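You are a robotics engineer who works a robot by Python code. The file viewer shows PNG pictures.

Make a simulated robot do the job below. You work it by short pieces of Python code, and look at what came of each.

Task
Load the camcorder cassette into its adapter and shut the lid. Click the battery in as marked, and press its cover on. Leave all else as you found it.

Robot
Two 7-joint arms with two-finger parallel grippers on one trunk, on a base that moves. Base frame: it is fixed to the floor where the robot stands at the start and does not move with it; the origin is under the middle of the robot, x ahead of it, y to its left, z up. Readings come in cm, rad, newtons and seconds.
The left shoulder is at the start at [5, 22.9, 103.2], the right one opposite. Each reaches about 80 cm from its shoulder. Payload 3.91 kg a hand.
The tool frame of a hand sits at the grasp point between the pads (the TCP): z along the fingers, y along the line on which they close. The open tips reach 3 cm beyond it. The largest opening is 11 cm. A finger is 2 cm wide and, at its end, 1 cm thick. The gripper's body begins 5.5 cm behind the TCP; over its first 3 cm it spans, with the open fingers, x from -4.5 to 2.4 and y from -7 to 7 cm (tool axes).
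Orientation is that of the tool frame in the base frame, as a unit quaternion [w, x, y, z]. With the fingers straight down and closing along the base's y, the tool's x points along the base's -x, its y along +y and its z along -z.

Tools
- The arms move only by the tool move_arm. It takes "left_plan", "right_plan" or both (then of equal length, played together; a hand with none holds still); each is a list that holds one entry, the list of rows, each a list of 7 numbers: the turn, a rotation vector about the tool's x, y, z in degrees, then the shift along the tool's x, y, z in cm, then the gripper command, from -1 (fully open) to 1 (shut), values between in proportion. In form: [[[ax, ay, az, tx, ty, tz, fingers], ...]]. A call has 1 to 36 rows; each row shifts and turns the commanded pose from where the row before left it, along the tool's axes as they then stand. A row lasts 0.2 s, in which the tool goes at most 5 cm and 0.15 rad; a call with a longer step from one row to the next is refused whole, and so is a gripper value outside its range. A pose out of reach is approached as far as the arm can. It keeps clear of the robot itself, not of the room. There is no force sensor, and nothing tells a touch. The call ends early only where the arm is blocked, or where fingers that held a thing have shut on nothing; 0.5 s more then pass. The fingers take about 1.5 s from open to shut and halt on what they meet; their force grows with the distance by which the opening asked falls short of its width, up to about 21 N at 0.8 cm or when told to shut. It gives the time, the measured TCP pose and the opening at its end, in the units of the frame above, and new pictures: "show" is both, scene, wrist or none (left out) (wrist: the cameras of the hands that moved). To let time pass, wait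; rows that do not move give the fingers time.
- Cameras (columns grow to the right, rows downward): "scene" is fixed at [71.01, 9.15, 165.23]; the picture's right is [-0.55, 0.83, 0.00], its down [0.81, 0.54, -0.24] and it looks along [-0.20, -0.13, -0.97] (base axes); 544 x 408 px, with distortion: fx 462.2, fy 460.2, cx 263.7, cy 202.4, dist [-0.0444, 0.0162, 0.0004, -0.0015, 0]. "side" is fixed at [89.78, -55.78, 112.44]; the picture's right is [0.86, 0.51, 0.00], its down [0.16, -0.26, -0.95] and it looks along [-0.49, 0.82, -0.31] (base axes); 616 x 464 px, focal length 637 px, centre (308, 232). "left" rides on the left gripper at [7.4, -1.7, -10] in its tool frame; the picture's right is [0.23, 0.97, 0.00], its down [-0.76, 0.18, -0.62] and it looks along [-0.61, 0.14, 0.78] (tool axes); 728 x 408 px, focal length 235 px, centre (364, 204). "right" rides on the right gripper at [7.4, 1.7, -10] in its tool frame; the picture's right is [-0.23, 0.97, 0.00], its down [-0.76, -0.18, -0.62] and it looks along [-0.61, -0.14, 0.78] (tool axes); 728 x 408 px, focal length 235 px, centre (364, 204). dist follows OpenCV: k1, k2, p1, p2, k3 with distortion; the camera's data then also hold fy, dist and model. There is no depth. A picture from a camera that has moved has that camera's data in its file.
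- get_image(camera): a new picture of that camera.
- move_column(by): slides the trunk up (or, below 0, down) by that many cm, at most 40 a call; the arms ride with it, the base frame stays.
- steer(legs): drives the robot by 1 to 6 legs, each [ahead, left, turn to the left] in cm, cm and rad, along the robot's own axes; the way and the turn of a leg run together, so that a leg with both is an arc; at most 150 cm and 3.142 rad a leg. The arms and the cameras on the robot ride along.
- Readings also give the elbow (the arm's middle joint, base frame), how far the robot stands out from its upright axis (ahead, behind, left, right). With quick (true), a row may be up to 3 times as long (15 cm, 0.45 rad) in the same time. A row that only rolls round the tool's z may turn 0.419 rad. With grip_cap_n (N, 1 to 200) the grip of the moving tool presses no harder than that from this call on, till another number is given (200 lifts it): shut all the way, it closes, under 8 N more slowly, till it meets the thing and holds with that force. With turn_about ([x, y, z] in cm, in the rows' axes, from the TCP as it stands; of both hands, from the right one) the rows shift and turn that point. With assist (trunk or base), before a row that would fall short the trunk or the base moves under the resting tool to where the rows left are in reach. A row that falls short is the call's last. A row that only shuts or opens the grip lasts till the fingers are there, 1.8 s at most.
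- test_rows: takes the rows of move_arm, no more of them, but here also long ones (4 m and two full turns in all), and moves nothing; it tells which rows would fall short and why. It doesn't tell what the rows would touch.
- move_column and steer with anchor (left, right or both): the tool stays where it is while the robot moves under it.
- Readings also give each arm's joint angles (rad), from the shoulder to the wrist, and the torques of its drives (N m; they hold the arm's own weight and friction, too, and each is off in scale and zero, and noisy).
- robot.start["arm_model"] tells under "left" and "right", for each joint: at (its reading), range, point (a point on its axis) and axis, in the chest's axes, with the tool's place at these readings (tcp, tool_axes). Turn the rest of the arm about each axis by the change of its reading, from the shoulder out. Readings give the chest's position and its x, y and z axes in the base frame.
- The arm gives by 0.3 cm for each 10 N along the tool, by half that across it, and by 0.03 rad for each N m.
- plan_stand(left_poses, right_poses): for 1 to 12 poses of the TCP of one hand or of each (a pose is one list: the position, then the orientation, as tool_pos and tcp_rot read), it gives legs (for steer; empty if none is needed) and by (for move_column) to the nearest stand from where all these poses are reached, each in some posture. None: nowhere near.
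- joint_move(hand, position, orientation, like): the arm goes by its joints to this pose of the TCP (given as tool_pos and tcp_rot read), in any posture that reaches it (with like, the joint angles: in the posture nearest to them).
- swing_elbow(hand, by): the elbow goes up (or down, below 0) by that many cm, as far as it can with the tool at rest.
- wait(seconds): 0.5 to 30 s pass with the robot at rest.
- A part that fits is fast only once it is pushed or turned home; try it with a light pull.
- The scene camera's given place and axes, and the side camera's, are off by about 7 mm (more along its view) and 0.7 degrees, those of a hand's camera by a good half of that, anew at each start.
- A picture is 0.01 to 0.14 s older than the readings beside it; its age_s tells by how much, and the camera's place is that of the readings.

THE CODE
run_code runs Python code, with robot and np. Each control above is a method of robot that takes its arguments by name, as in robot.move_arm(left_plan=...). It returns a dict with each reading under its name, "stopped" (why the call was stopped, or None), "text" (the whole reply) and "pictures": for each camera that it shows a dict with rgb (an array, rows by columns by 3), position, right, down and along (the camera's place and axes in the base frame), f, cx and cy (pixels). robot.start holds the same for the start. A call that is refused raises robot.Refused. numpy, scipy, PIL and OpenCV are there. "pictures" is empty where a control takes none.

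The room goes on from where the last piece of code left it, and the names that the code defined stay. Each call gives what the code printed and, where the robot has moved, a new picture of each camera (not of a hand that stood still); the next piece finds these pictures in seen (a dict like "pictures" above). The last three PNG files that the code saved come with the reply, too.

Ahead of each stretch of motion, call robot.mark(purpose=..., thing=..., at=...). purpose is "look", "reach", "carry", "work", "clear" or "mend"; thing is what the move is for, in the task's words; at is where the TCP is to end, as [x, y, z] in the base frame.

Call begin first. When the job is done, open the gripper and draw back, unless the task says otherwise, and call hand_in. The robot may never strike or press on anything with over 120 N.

Request:
begin()

```text
The code runs in /workdir/runs/start0.
time: 0.0
left_tool_pos: [41.34, 19.96, 96.77]
left_tcp_rot: [-0.001, 0.0, 1.0, 0.0]
left_grip_width: 11.01
left_joint angles: [1.511, 0.789, -1.077, 1.906, 1.686, -2.011, 1.133]
left_joint torques: [12.09, 0.9, 7.33, -2.17, -0.13, -0.21, -0.15]
left_elbow: [28.18, 43.46, 102.83]
right_tool_pos: [39.2, -14.21, 103.8]
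right_tcp_rot: [0.0, 0.0, 1.0, 0.0]
right_grip_width: 10.99
right_joint angles: [1.78, 0.63, -1.18, 1.834, -1.246, 2.011, -1.831]
right_joint torques: [13.06, -0.16, 5.84, -1.58, 0.07, 0.04, -0.04]
right_elbow: [30.62, -39.75, 109.38]
trunk travel left (down, up): [-25.2, 25.1]
robot x, y, heading: [-0.4, 0.44, -0.004]
stands out: [45.9, 29.5, 50.7, 46.5]
chest position: [0.04, 0.04, 103.23]
chest axes: [[1.0, 0.0, 0.0], [0.0, 1.0, 0.0], [0.0, 0.0, 1.0]]
at 0 s; pictures: scene, right, left, side
```

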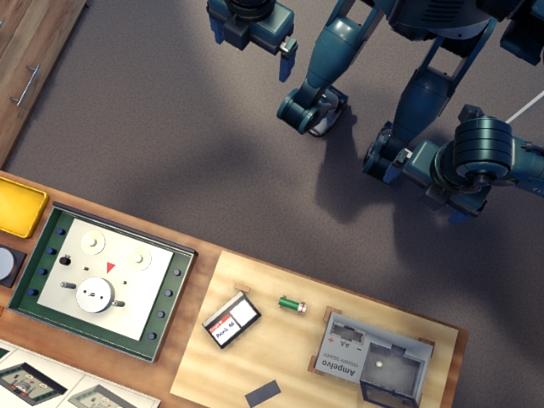

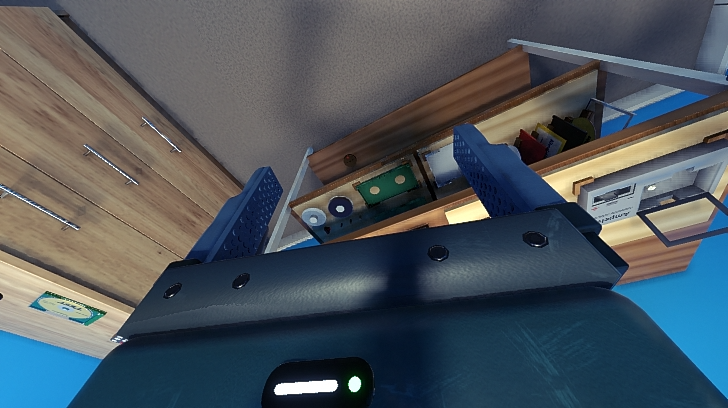

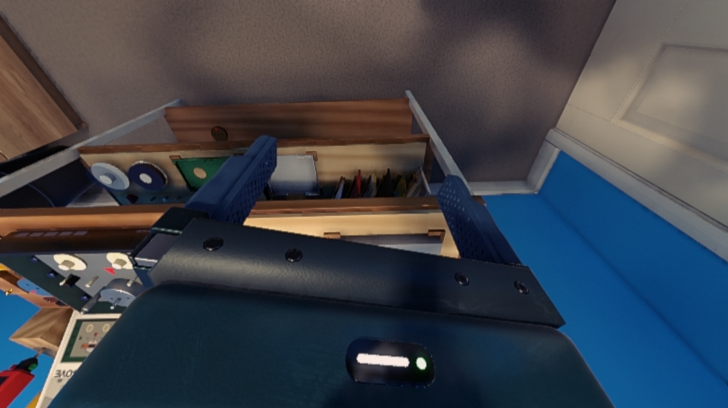

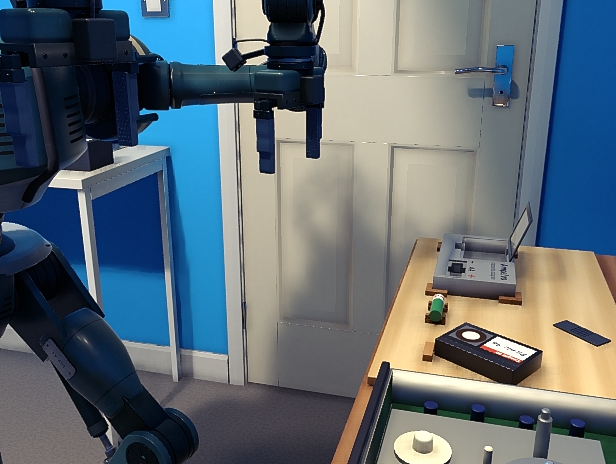

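```python
from PIL import Image
import cv2, os
print(robot.start.keys())
P=robot.start['pictures']
for k,v in P.items():
    print(k,{a:(b if a!='rgb' else b.shape) for a,b in v.items()})
def crop(p,box,s,name):
    im=Image.fromarray(p['rgb'] if isinstance(p,dict) else p).crop(box)
    im=im.resize((int(im.width*s),int(im.height*s)),Image.BICUBIC); im.save(name)
crop(P['scene'],(190,270,460,408),5,'a.png')
crop(P['side'],(400,190,616,400),5,'b.png')
print(robot.start['arm_model'])
print(robot.start['text'])
```

```text
dict_keys(['stopped', 'text', 'time', 'left_tool_pos', 'left_tcp_rot', 'left_grip_width', 'left_joint angles', 'left_joint torques', 'left_elbow', 'right_tool_pos', 'right_tcp_rot', 'right_grip_width', 'right_joint angles', 'right_joint torques', 'right_elbow', 'trunk travel left (down, up)', 'robot x, y, heading', 'stands out', 'chest position', 'chest axes', 'pictures', 'arm_model'])
scene {'position': array([ 71.01,   9.15, 165.23]), 'right': array([-0.5547,  0.8321,  0.    ]), 'down': array([ 0.8081,  0.5387, -0.2383]), 'along': array([-0.1983, -0.1322, -0.9712]), 'f': 462.2, 'cx': 263.7, 'cy': 202.4, 'fy': 460.2, 'dist': array([-0.0444,  0.0162,  0.0004, -0.0015,  0.    ]), 'model': 'radial', 'age_s': 0.077, 'rgb': (408, 544, 3)}
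right {'position': array([ 31.85, -12.4 , 113.86]), 'right': array([ 2.282e-01,  9.736e-01, -1.000e-04]), 'down': array([ 0.7616, -0.1785,  0.623 ]), 'along': array([ 0.6065, -0.1423, -0.7823]), 'f': 235.2, 'cx': 364.0, 'cy': 204.0, 'age_s': 0.039, 'rgb': (408, 728, 3)}
left {'position': array([ 34. ,  18.3, 107. ]), 'right': array([-2.278e-01,  9.737e-01, -7.000e-04]), 'down': array([0.7619, 0.1787, 0.6225]), 'along': array([ 0.6063,  0.1412, -0.7826]), 'f': 235.2, 'cx': 364.0, 'cy': 204.0, 'age_s': 0.037, 'rgb': (408, 728, 3)}
side {'position': array([ 89.78, -55.78, 112.44]), 'right': array([0.8576, 0.5143, 0.    ]), 'down': array([ 0.1576, -0.2628, -0.9519]), 'along': array([-0.4896,  0.8163, -0.3064]), 'f': 637.4, 'cx': 308.0, 'cy': 232.0, 'age_s': 0.094, 'rgb': (464, 616, 3)}
{'left': {'at': [1.51093, 0.78889, -1.07704, 1.90642, 1.68564, -2.0101, 1.13272], 'range': [[-1.15192, 2.96706], [-0.40143, 2.56563], [-2.56563, 2.56563], [0.03491, 2.51327], [-2.86234, 2.86234], [-2.00713, 2.00713], [-3.00197, 3.00197]], 'point': [[5.0, 16.46, 0.0], [5.0, 22.9, 0.0], [11.54, 29.5, -0.39], [28.11, 43.65, -0.44], [33.55, 36.72, 3.85], [41.39, 20.0, 12.53], [41.39, 20.0, 7.03]], 'axis': [[0.0, -1.0, 0.0], [0.0599, 0.0, 0.9982], [-0.7034, -0.7095, 0.0422], [0.283, -0.334, -0.8991], [-0.384, 0.8196, -0.4253], [-0.9055, -0.4242, 0.0], [0.0, 0.0, 1.0]], 'slides': [False, False, False, False, False, False, False], 'tcp': [41.39, 20.0, -6.47], 'tool_axes': [[-1.0, 0.0, 0.0], [0.0, 1.0, 0.0], [0.0, 0.0, -1.0]]}, 'right': {'at': [1.78024, 0.63059, -1.18054, 1.83382, -1.24651, 2.00992, -1.83155], 'range': [[-1.15192, 2.96706], [-0.40143, 2.56563], [-2.56563, 2.56563], [0.03491, 2.51327], [-2.86234, 2.86234], [-2.00713, 2.00713], [-3.00197, 3.00197]], 'point': [[5.0, -16.46, 0.0], [5.0, -22.9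, 0.0], [12.35, -28.38, 1.56], [30.4, -39.68, 6.18], [34.4, -32.04, 10.84], [39.16, -14.2, 19.51], [39.16, -14.2, 14.01]], 'axis': [[0.0, -1.0, 0.0], [0.208, 0.0, -0.9781], [0.7901, -0.5896, 0.168], [-0.4117, -0.3073, 0.8579], [0.2332, 0.8745, 0.4252], [-0.9662, 0.2577, 0.0], [0.0, 0.0, -1.0]], 'slides': [False, False, False, False, False, False, False], 'tcp': [39.16, -14.2, 0.51], 'tool_axes': [[-1.0, -0.0001, 0.0], [-0.0001, 1.0, 0.0], [0.0, 0.0, -1.0]]}}
time: 0.0
left_tool_pos: [41.34, 19.96, 96.77]
left_tcp_rot: [-0.001, 0.0, 1.0, 0.0]
left_grip_width: 11.01
left_joint angles: [1.511, 0.789, -1.077, 1.906, 1.686, -2.011, 1.133]
left_joint torques: [12.09, 0.9, 7.33, -2.17, -0.13, -0.21, -0.15]
left_elbow: [28.18, 43.46, 102.83]
right_tool_pos: [39.2, -14.21, 103.8]
right_tcp_rot: [0.0, 0.0, 1.0, 0.0]
right_grip_width: 10.99
right_joint angles: [1.78, 0.63, -1.18, 1.834, -1.246, 2.011, -1.831]
right_joint torques: [13.06, -0.16, 5.84, -1.58, 0.07, 0.04, -0.04]
right_elbow: [30.62, -39.75, 109.38]
trunk travel left (down, up): [-25.2, 25.1]
robot x, y, heading: [-0.4, 0.44, -0.004]
stands out: [45.9, 29.5, 50.7, 46.5]
chest position: [0.04, 0.04, 103.23]
chest axes: [[1.0, 0.0, 0.0], [0.0, 1.0, 0.0], [0.0, 0.0, 1.0]]
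at 0 s; pictures: a.png, b.png
```

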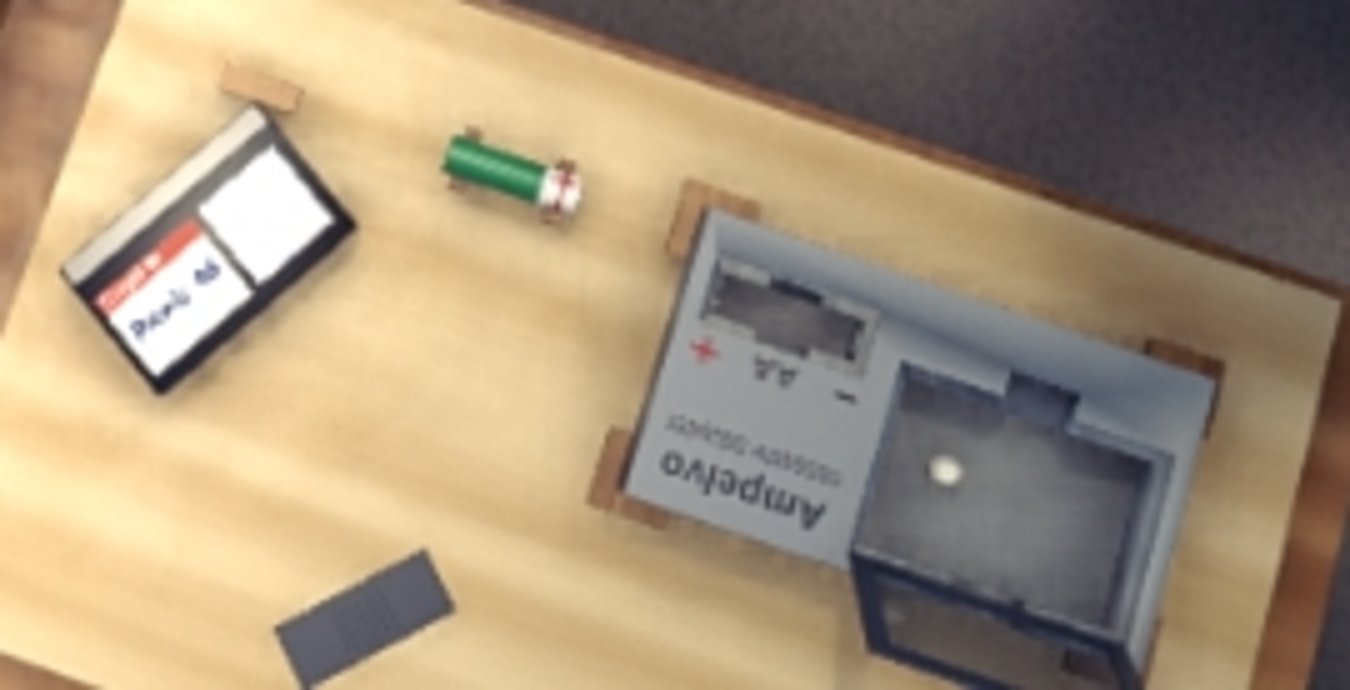

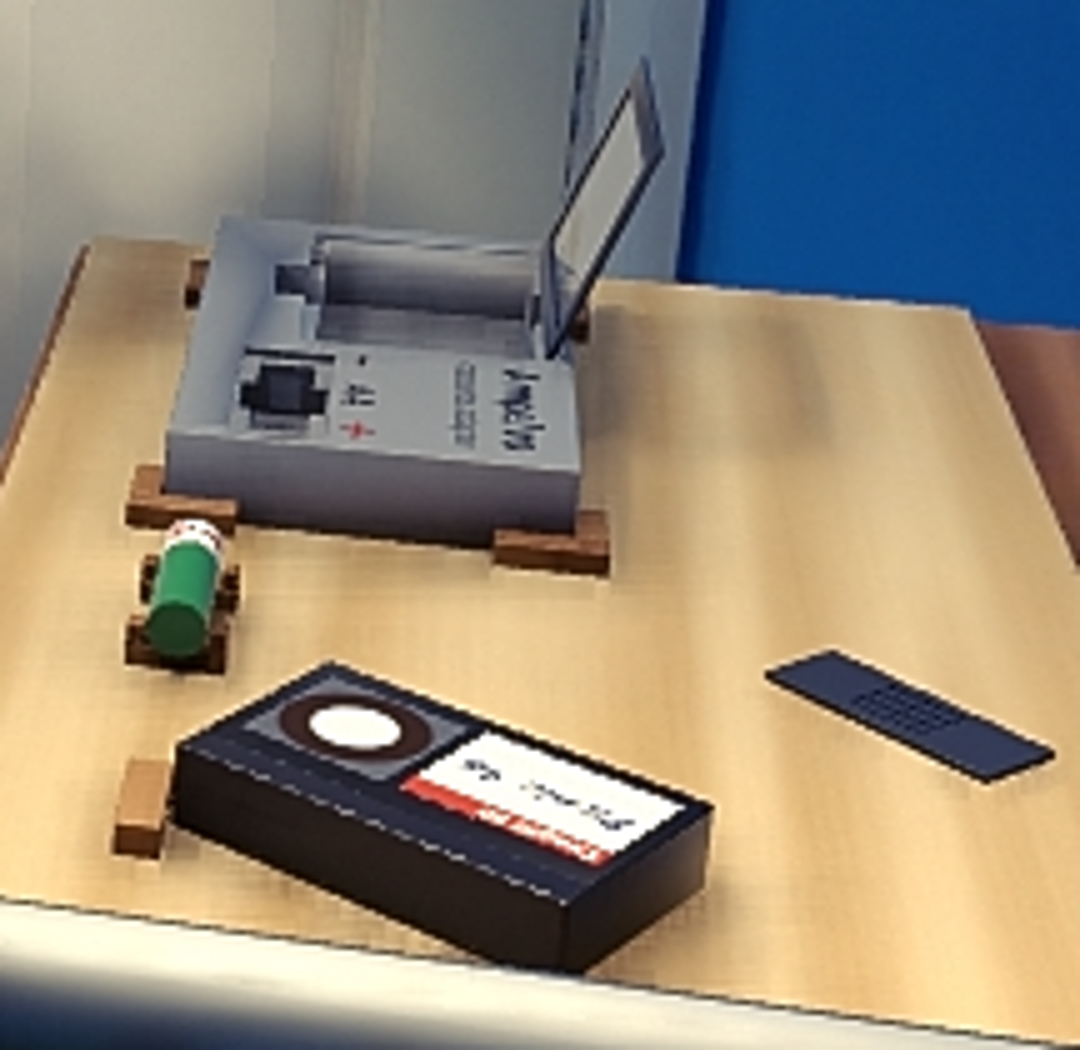

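```python
from scipy.spatial.transform import Rotation as R
np.set_printoptions(precision=3,suppress=True,linewidth=150)
def K(p): return np.array([[p['f'],0,p['cx']],[0,p.get('fy',p['f']),p['cy']],[0,0,1.]])
def RM(p): return np.stack([p['right'],p['down'],p['along']],1)
def ray(p,uv):
    d=p.get('dist',np.zeros(5))
    n=cv2.undistortPoints(np.array([[uv]],float),K(p),np.array(d,float))[0,0]
    v=RM(p)@np.array([n[0],n[1],1.]); return np.array(p['position'],float),v/np.linalg.norm(v)
def proj(p,X):
    X=np.atleast_2d(np.array(X,float)); c=(X-p['position'])@RM(p)
    uv,_=cv2.projectPoints(c,np.zeros(3),np.zeros(3),K(p),np.array(p.get('dist',np.zeros(5)),float))
    return uv[:,0]
def onz(p,uv,z):
    o,v=ray(p,uv); return o+v*(z-o[2])/v[2]
def tri(*obs):
    A=np.zeros((3,3));b=np.zeros(3);rs=[]
    for p,uv in obs:
        o,v=ray(p,uv);M=np.eye(3)-np.outer(v,v);A+=M;b+=M@o;rs.append((o,M))
    X=np.linalg.solve(A,b); return X,[round(float(np.linalg.norm(M@(X-o))),2) for o,M in rs]
def avg(cam,n=8):
    ps=[robot.get_image(camera=cam)['pictures'][cam] for i in range(n)]
    p=dict(ps[0]); p['rgb']=np.mean([q['rgb'] for q in ps],0).round().astype(np.uint8); return p
S0=avg('scene');D0=avg('side')
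def cropg(p,box,s,name,step=10,gamma=1):
    a=p['rgb'] if isinstance(p,dict) else p
    if gamma!=1: a=(255*(a/255.)**gamma).astype(np.uint8)
    im=Image.fromarray(a).crop(box)
    im=np.array(im.resize((int(im.width*s),int(im.height*s)),Image.BICUBIC))
    for x in range(-(-box[0]//step)*step,box[2],step):
        X=int((x-box[0])*s); cv2.line(im,(X,0),(X,8),(255,0,255),1); cv2.putText(im,str(x),(X+2,18),0,0.4,(255,0,255),1)
    for y in range(-(-box[1]//step)*step,box[3],step):
        Y=int((y-box[1])*s); cv2.line(im,(0,Y),(8,Y),(255,0,255),1); cv2.putText(im,str(y),(10,Y+4),0,0.4,(255,0,255),1)
    Image.fromarray(im).save(name)
sa=lambda x,y:(190+x/5,270+y/5); sb=lambda x,y:(400+x/5,190+y/5)
pts={'ad near right':(sa(708,209),sb(168,432)),'ad far right':(sa(624,491),sb(580,472)),'ad near left':(sa(1216,377),sb(221,215)),
'cas a':(sa(258,103),sb(178,745)),'cas b':(sa(357,225),sb(332,660)),'cas c':(sa(160,394),sb(714,803)),'cas d':(sa(61,271),sb(568,903)),
'cov a':(sa(427,549),sb(766,674)),'cov b':(sa(456,608),sb(833,650)),'cov d':(sa(275,628),sb(988,778)),'cov c':(sa(304,689),sb(1055,752)),
'plus':(sa(705,350),sb(357,431)),'minus':(sa(846,397),sb(362,360))}
for k,(a,b) in pts.items(): print(k,*tri((S0,a),(D0,b)))
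cropg(S0,(300,295,445,408),9,'a.png'); cropg(D0,(420,195,545,330),9,'b.png');cropg(S0,(195,275,315,355),10,'c.png')
```

```text
ad near right [63.98  18.879 81.492] [0.09, 0.09]
ad far right [73.785 21.524 81.518] [0.19, 0.19]
ad near left [59.079 36.79  81.648] [0.09, 0.09]
cas a [69.818  3.516 80.827] [0.2, 0.2]
cas b [71.433  8.868 80.992] [0.22, 0.22]
cas c [80.128  6.357 80.987] [0.28, 0.28]
cas d [78.581  1.031 80.87 ] [0.22, 0.22]
cov a [79.365 17.127 79.157] [0.2, 0.2]
cov b [80.474 19.057 79.253] [0.23, 0.23]
cov d [84.543 14.149 79.202] [0.23, 0.23]
cov c [85.648 16.118 79.249] [0.24, 0.24]
plus [68.181 21.348 81.538] [0.13, 0.13]
minus [66.806 26.264 81.663] [0.11, 0.11]
at 0 s; pictures: a.png, b.png, c.png
```

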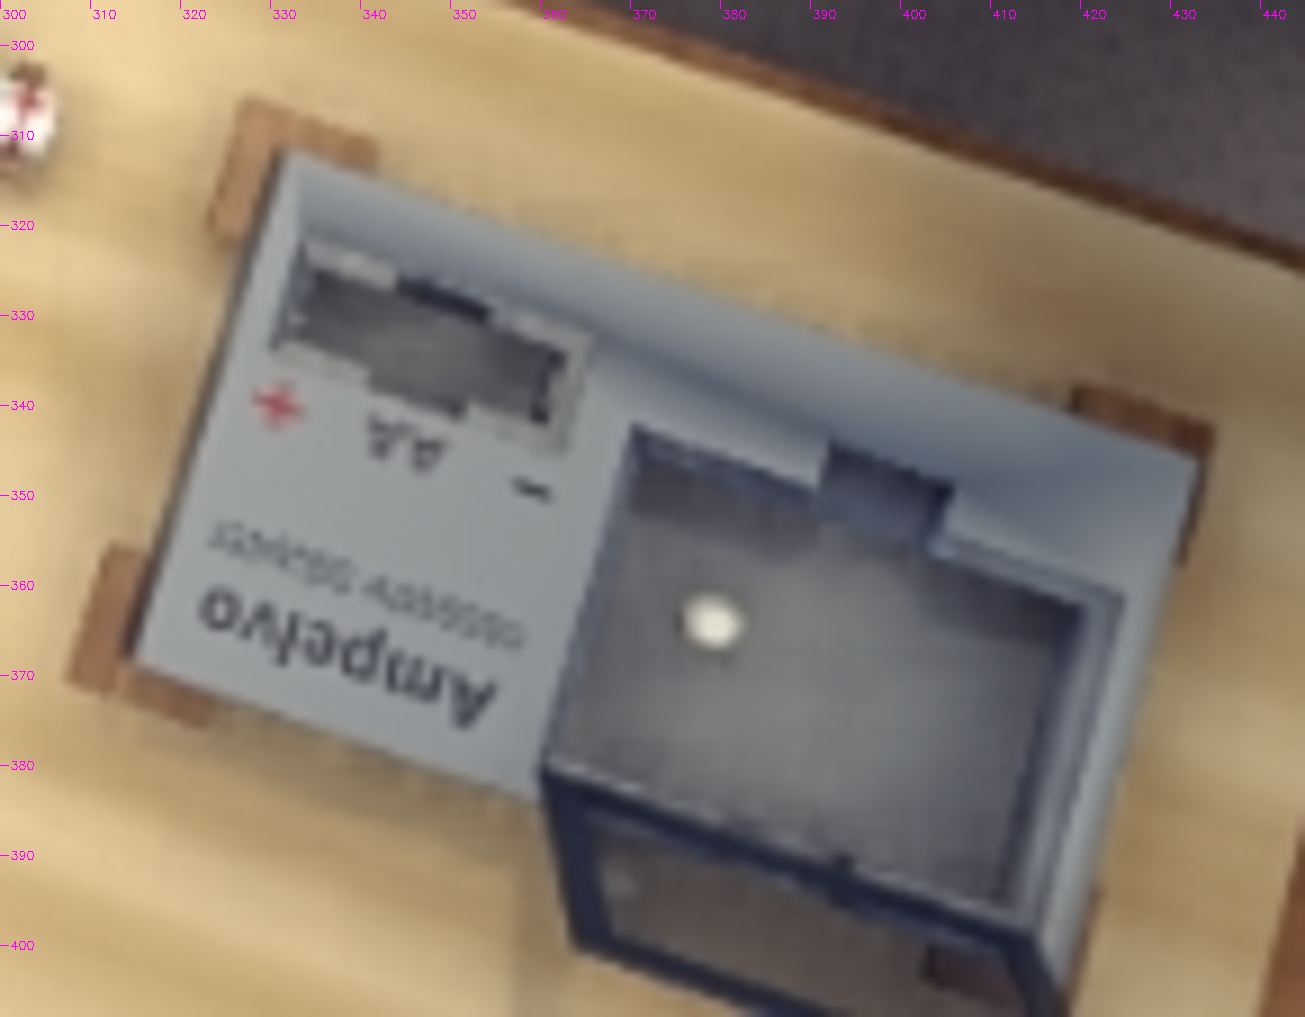

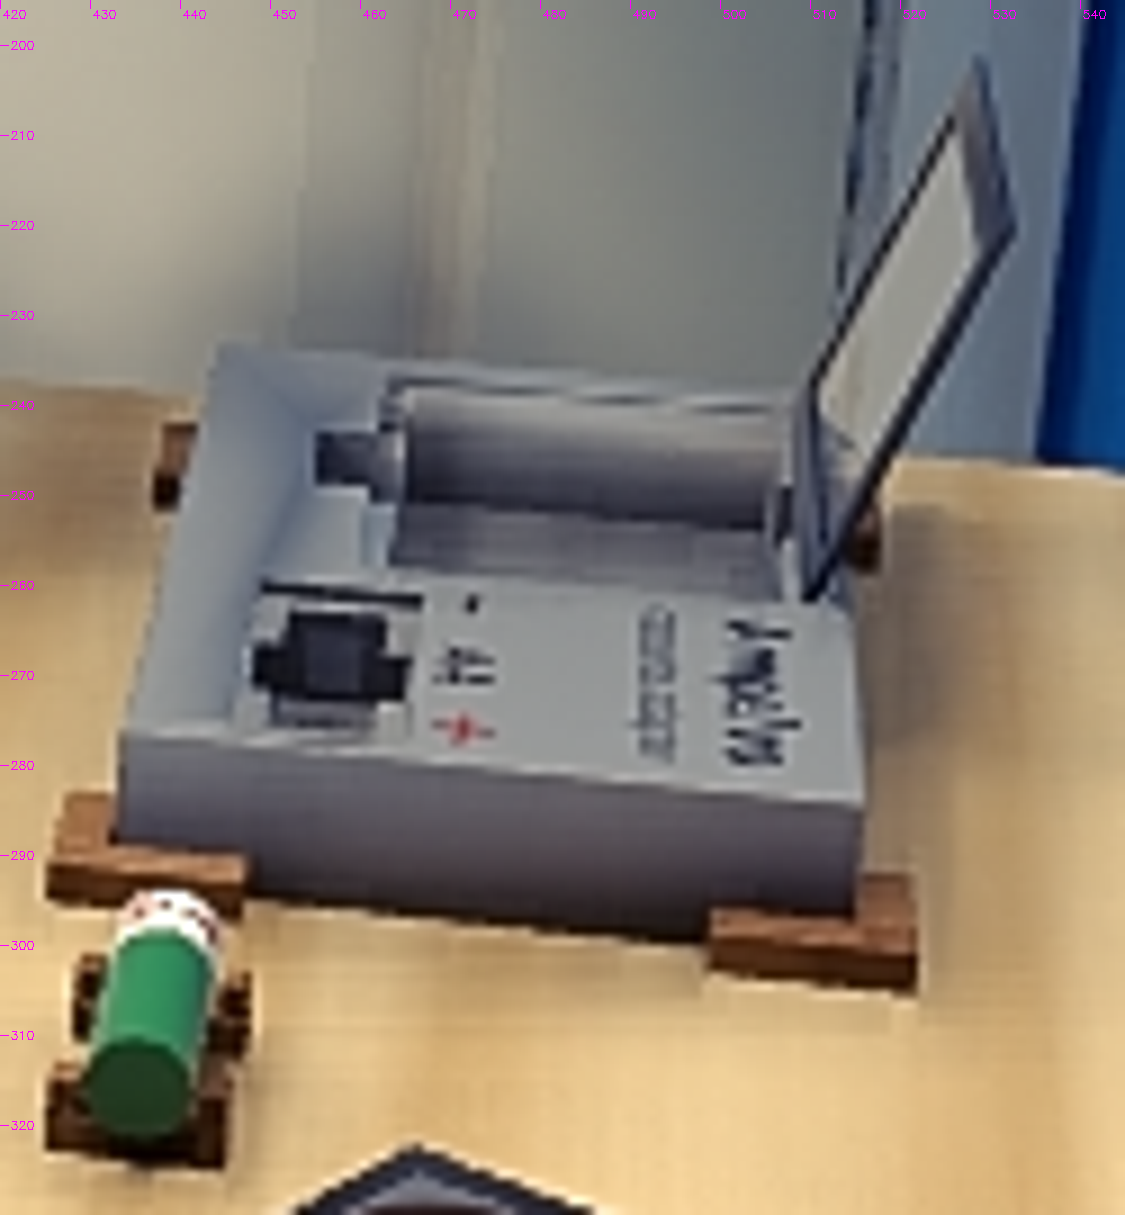

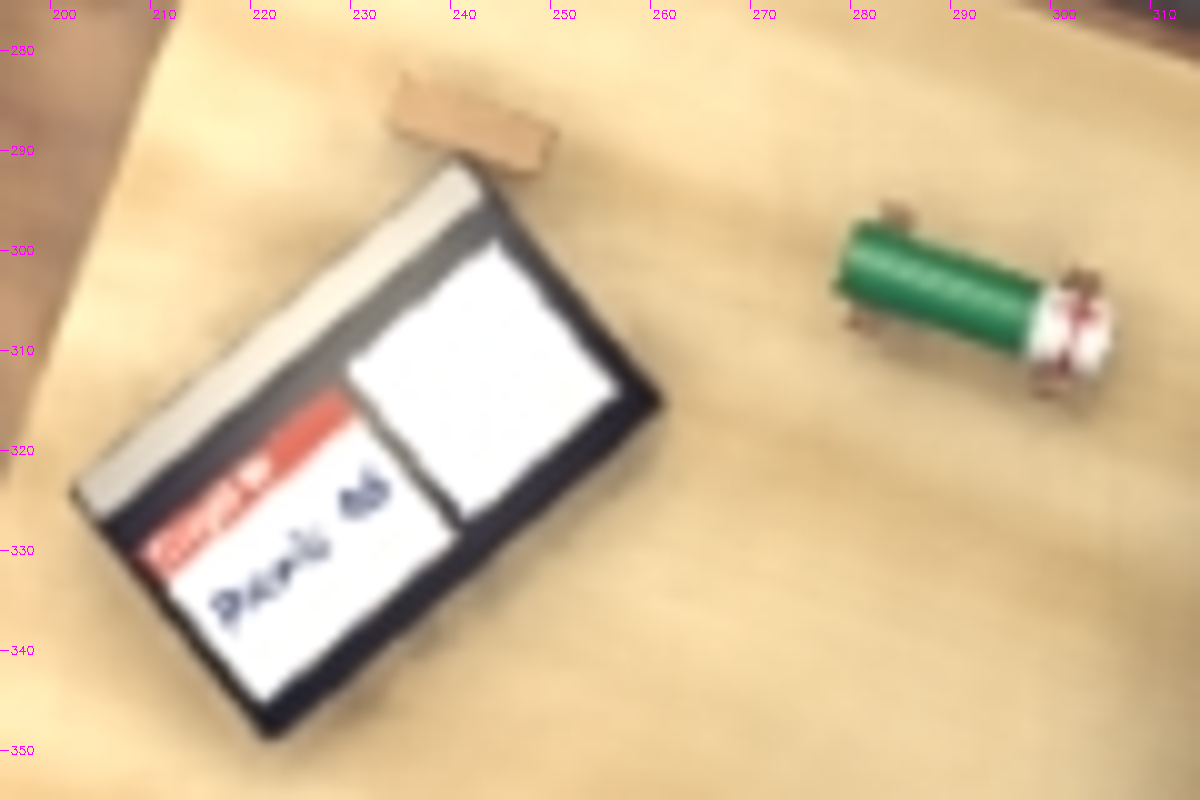

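```python
s9=lambda x,y:(300+x/9,295+y/9); d9=lambda x,y:(420+x/9,195+y/9)
th=np.radians(15.25);U=np.array([np.cos(th),np.sin(th),0]);V=np.array([-np.sin(th),np.cos(th),0]);O=np.array([63.98,18.88,0])
loc=lambda X:np.array([(X-O)@U,(X-O)@V,X[2]])
for k,uv,z in [('well nr',(632,424),81.55),('well nl',(1123,596),81.6),('hinge r',(540,765),81.55),('notch1',(828,437),81.55),('notch2',(955,482),81.55),('spindle',(714,622),79.7),
 ('rec1',(302,236),81.55),('rec2',(595,335),81.55),('rec3',(565,455),81.55),('rec4',(270,350),81.55)]:
    print(k,loc(onz(S0,s9(*uv),z)))
for k,uv,vv in [('lid top r',(1016,228),8.2),('lid top l',(978,57),18),('hinge r',(806,600),8.2)]:
    o,v=ray(D0,d9(*uv)); t=(vv-(o-O)@V)/(v@V); print(k,loc(o+t*v))
print('table edge',onz(S0,(467,330),78),onz(S0,(0,172),78))
print('knee',tri((S0,(380,165)),(D0,(180,445))), onz(S0,(296,113),25))
print('batt',onz(S0,(279.5,300.5),80.2),onz(S0,(305.5,309),80.2))
def quat(psi,tilt=None):
    r=R.from_euler('z',psi,degrees=True)*R.from_matrix(np.diag([-1.,1,-1]))
    if tilt is not None: r=R.from_rotvec(tilt,degrees=True)*r
    return r
def q4(r): x=r.as_quat(); return [float(x[3]),float(x[0]),float(x[1]),float(x[2])]
poses=[[75,5,82.5]+q4(quat(-16.5)),[75,5,95]+q4(quat(-16.5)),[66,33,83]+q4(quat(105)),[66,33,97]+q4(quat(105)),[66,13,82.5]+q4(quat(105)),[66,23.5,83]+q4(quat(-75)),[82.5,16.6,82]+q4(quat(-30)),[82.5,16.6,90]+q4(quat(-30)),[76,36,91]+q4(quat(105))]
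print(robot.plan_stand(left_poses=poses)['text'])
cropg(D0,(210,0,350,190),6,'a.png',gamma=0.6); cropg(D0,(0,0,170,190),6,'b.png',gamma=0.6); cropg(S0,(190,0,320,100),9,'c.png',gamma=0.6)
```

```text
well nr [ 2.779  7.903 81.55 ]
well nl [ 2.929 17.82  81.6  ]
hinge r [ 9.403  7.935 81.55 ]
notch1 [ 1.828 11.607 81.55 ]
notch2 [ 1.878 14.185 81.55 ]
spindle [ 5.877 10.886 79.7  ]
rec1 [ 1.364  0.781 81.55 ]
rec2 [ 1.385  6.761 81.55 ]
rec3 [ 3.744  6.821 81.55 ]
rec4 [ 3.636  0.808 81.55 ]
lid top r [12.139  8.2   87.72 ]
lid top l [12.026 18.    87.806]
hinge r [ 9.712  8.2   81.558]
table edge [52.624 41.907 78.   ] [ 77.169 -50.031  78.   ]
knee (array([20.05 , 14.129, 42.439]), [1.27, 1.27]) [ 11.185 -17.956  25.   ]
batt [67.287 10.099 80.2  ] [65.96  14.821 80.2  ]
legs: [[30.0, 0.0, 0.0]]
by: 0.0
at 0 s; pictures: scene, side, a.png, b.png, c.png
```

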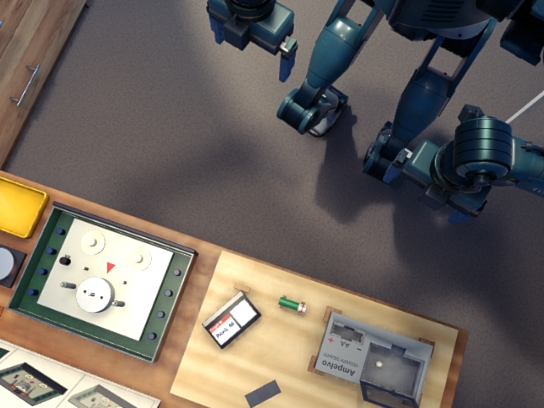

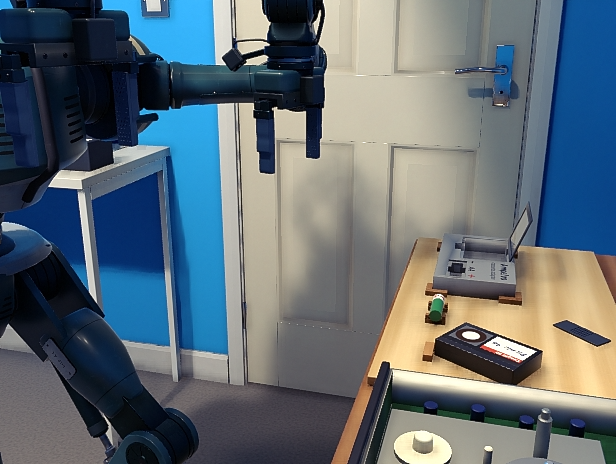

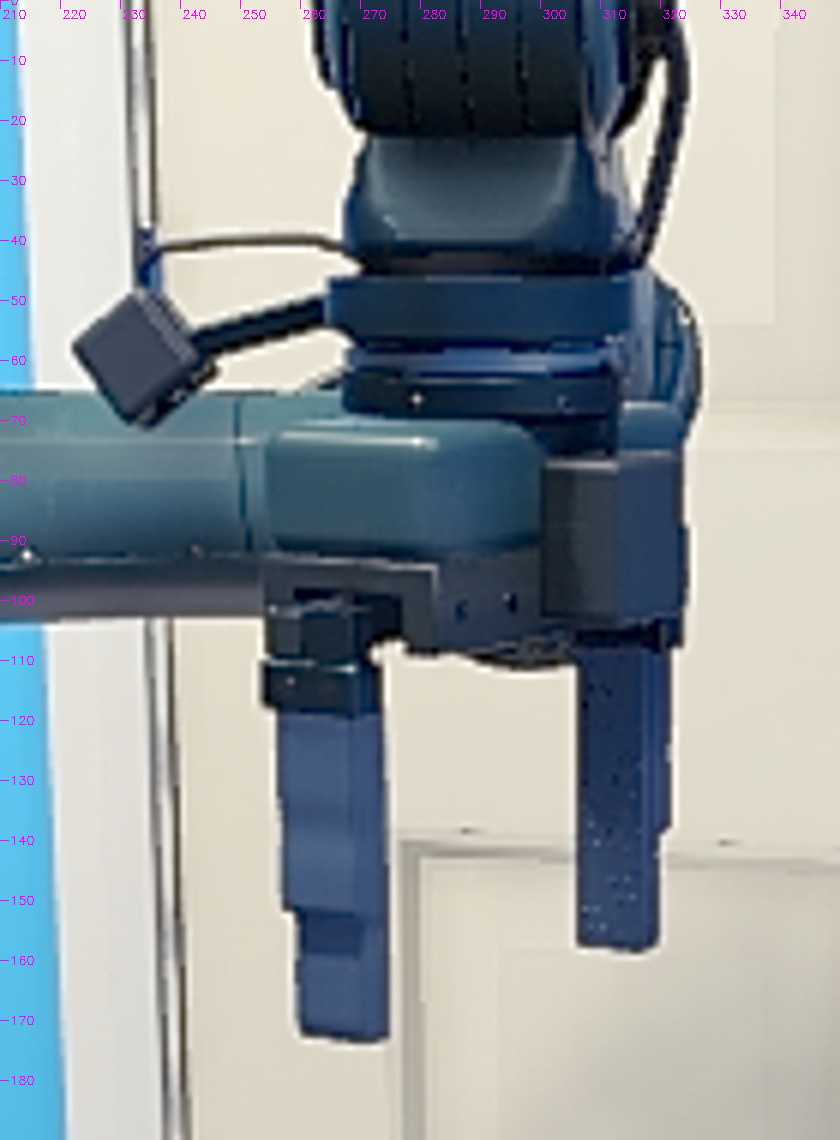

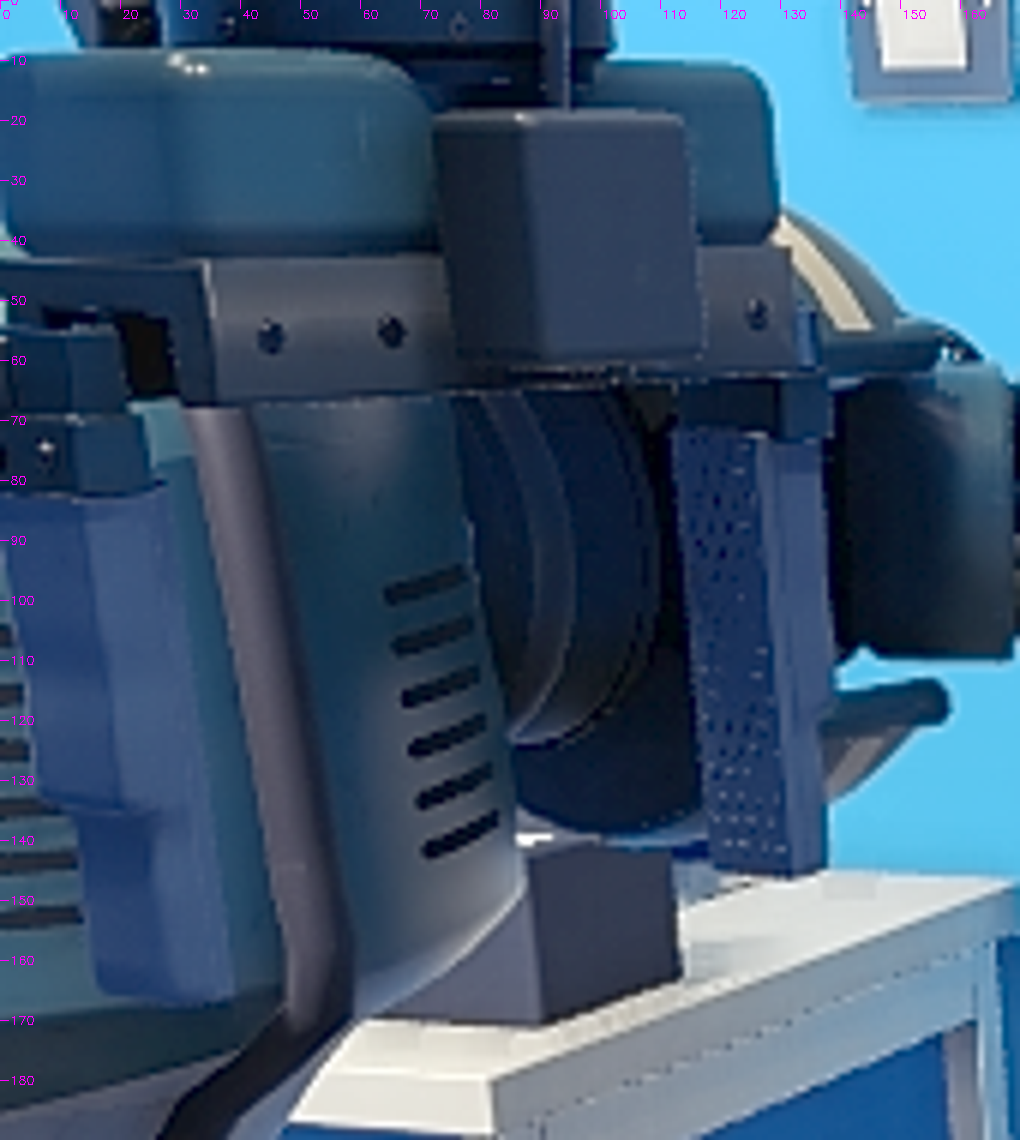

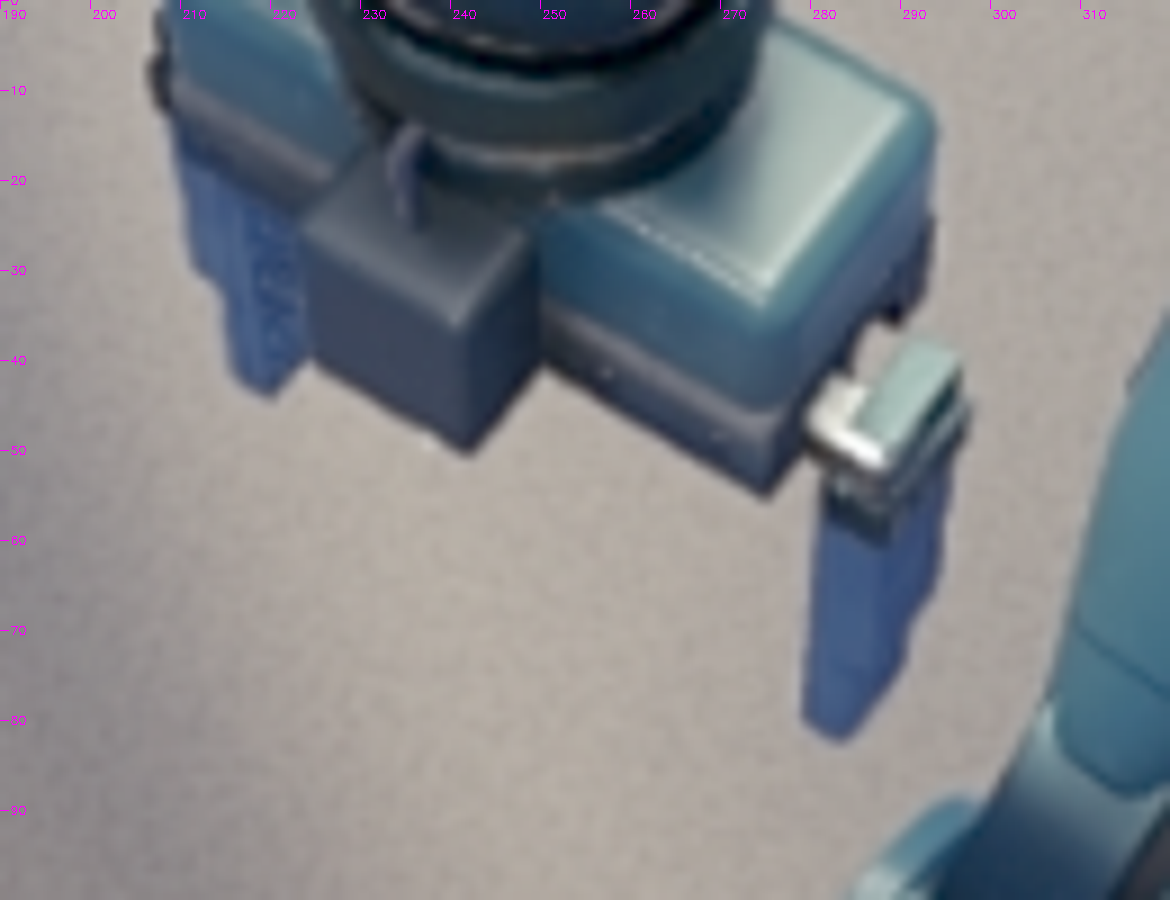

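```python
LOG=[]
def rec(r,name,cams=('left','scene','side'),n=6):
    e={'name':name,'r':{k:v for k,v in r.items() if k not in('pictures',)}}
    for c in cams: e[c]=avg(c,n)
    LOG.append(e); return e
LOG.append({'name':'start','r':robot.start,'left':avg('left'),'scene':S0,'side':D0,'right':avg('right')})
robot.mark(purpose='reach',thing='camcorder cassette',at=[67.3,20,96.8])
r=robot.steer(legs=[[26,0,0]]); print(r['text'])
e=rec(r,'drive',cams=('left','scene','side','right'))
print(robot.get_image(camera='left')['text'])
cropg(e['left'],(0,0,728,408),2,'a.png',step=50)
```

```text
time: 2.0
left_tool_pos: [67.96, 19.76, 96.8]
left_tcp_rot: [0.0, 0.003, 1.0, 0.0]
left_grip_width: 11.01
left_joint angles: [1.511, 0.789, -1.077, 1.906, 1.686, -2.011, 1.133]
left_joint torques: [12.15, 1.4, 7.53, -1.83, -0.21, -0.12, -0.16]
left_elbow: [54.59, 43.42, 102.72]
right_tool_pos: [65.55, -14.51, 103.67]
right_tcp_rot: [0.0, 0.001, 1.0, 0.0]
right_grip_width: 10.99
right_joint angles: [1.78, 0.63, -1.18, 1.834, -1.246, 2.011, -1.831]
right_joint torques: [13.47, 0.14, 5.42, -1.25, -0.02, -0.01, -0.06]
right_elbow: [56.71, -39.8, 109.37]
trunk travel left (down, up): [-25.2, 25.1]
robot x, y, heading: [26.42, -0.28, -0.008]
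stands out: [45.9, 29.5, 50.7, 46.5]
chest position: [26.44, -0.13, 103.19]
chest axes: [[1.0, -0.0046, 0.0003], [0.0046, 1.0, 0.0], [-0.0003, 0.0, 1.0]]
taken
at 2 s; pictures: scene, right, left, side, a.png
```

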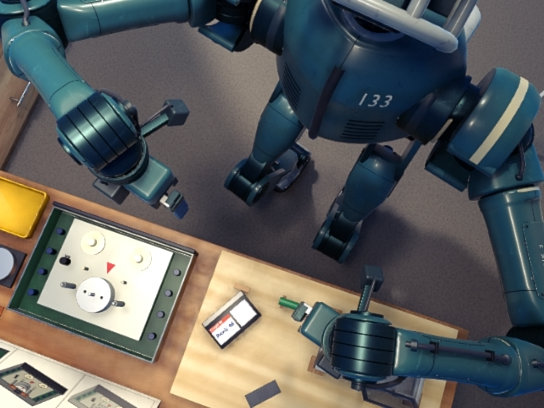

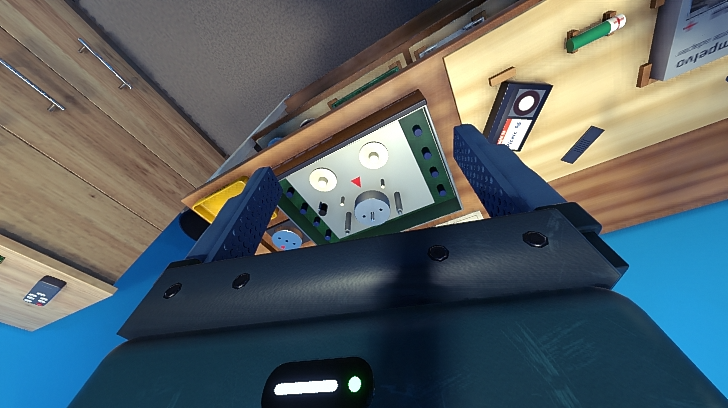

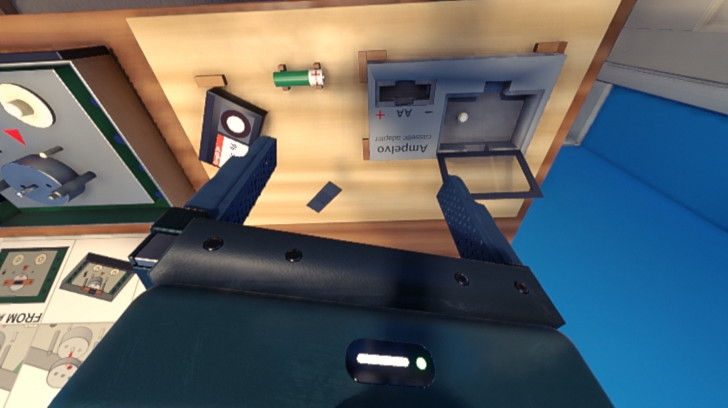

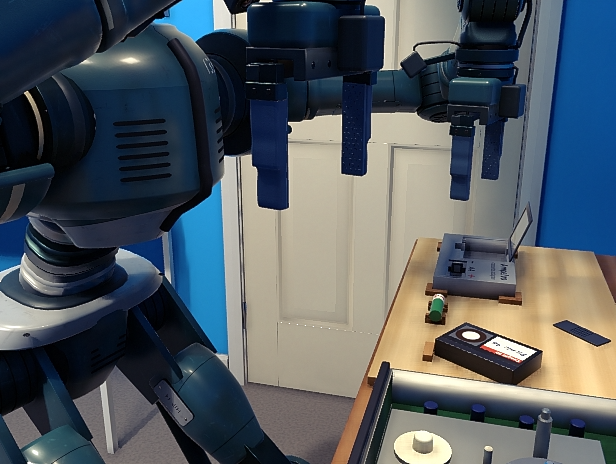

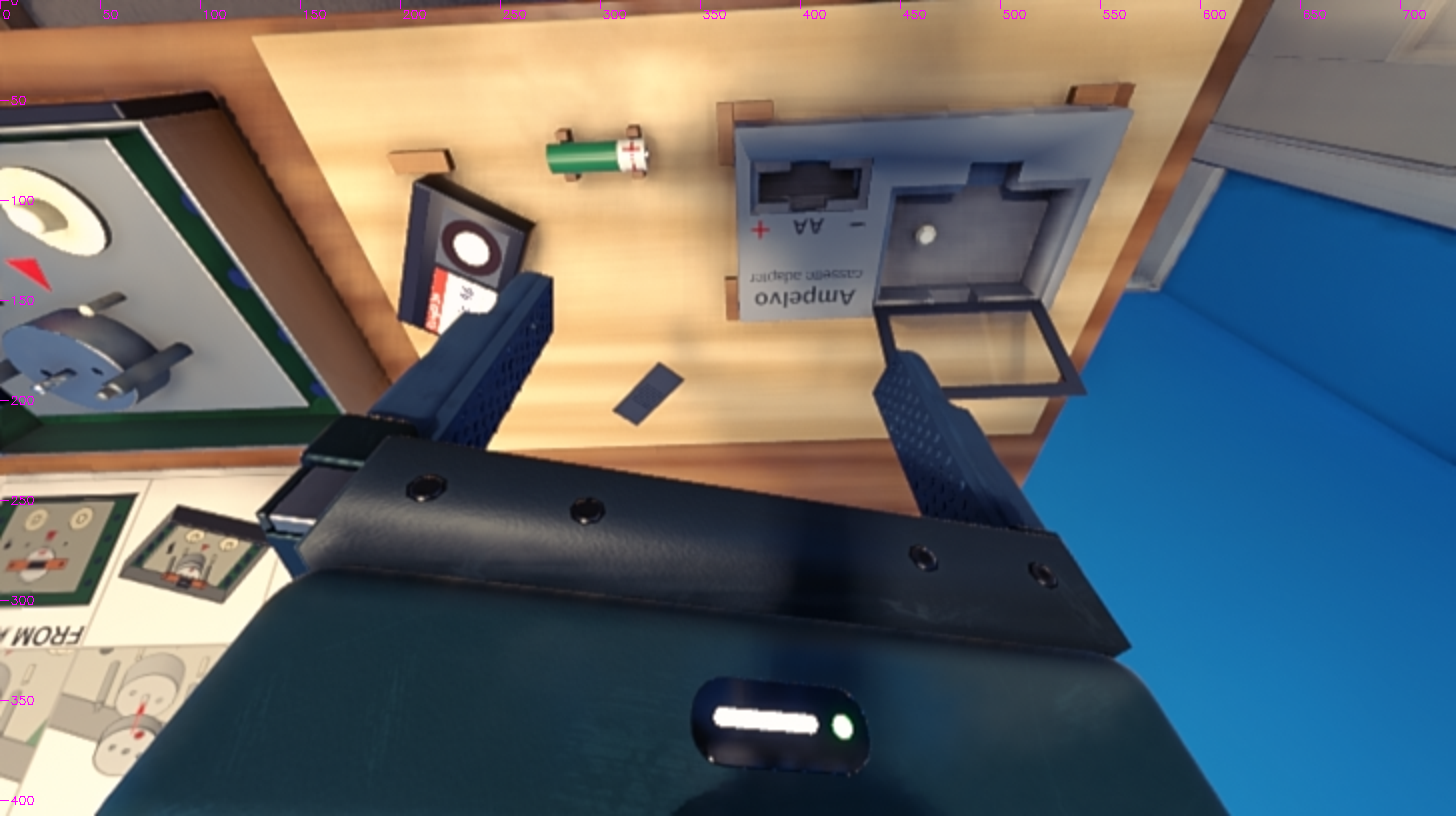

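```python
L1=e['left'];D1=e['side'];S1=e['scene'];R1=e['right']
print({k:v for k,v in L1.items() if k!='rgb'})
cropg(L1,(350,35,580,205),6,'a.png',gamma=0.7); cropg(L1,(185,50,355,220),7,'b.png',gamma=0.7); cropg(D1,(420,60,545,215),7,'c.png',gamma=0.6)
```

```text
{'position': array([ 60.54,  18.2 , 107.04]), 'right': array([-0.221,  0.975, -0.001]), 'down': array([0.763, 0.173, 0.623]), 'along': array([ 0.608,  0.137, -0.782]), 'f': 235.2, 'cx': 364.0, 'cy': 204.0, 'age_s': 0.051}
at 2 s; pictures: a.png, b.png, c.png
```

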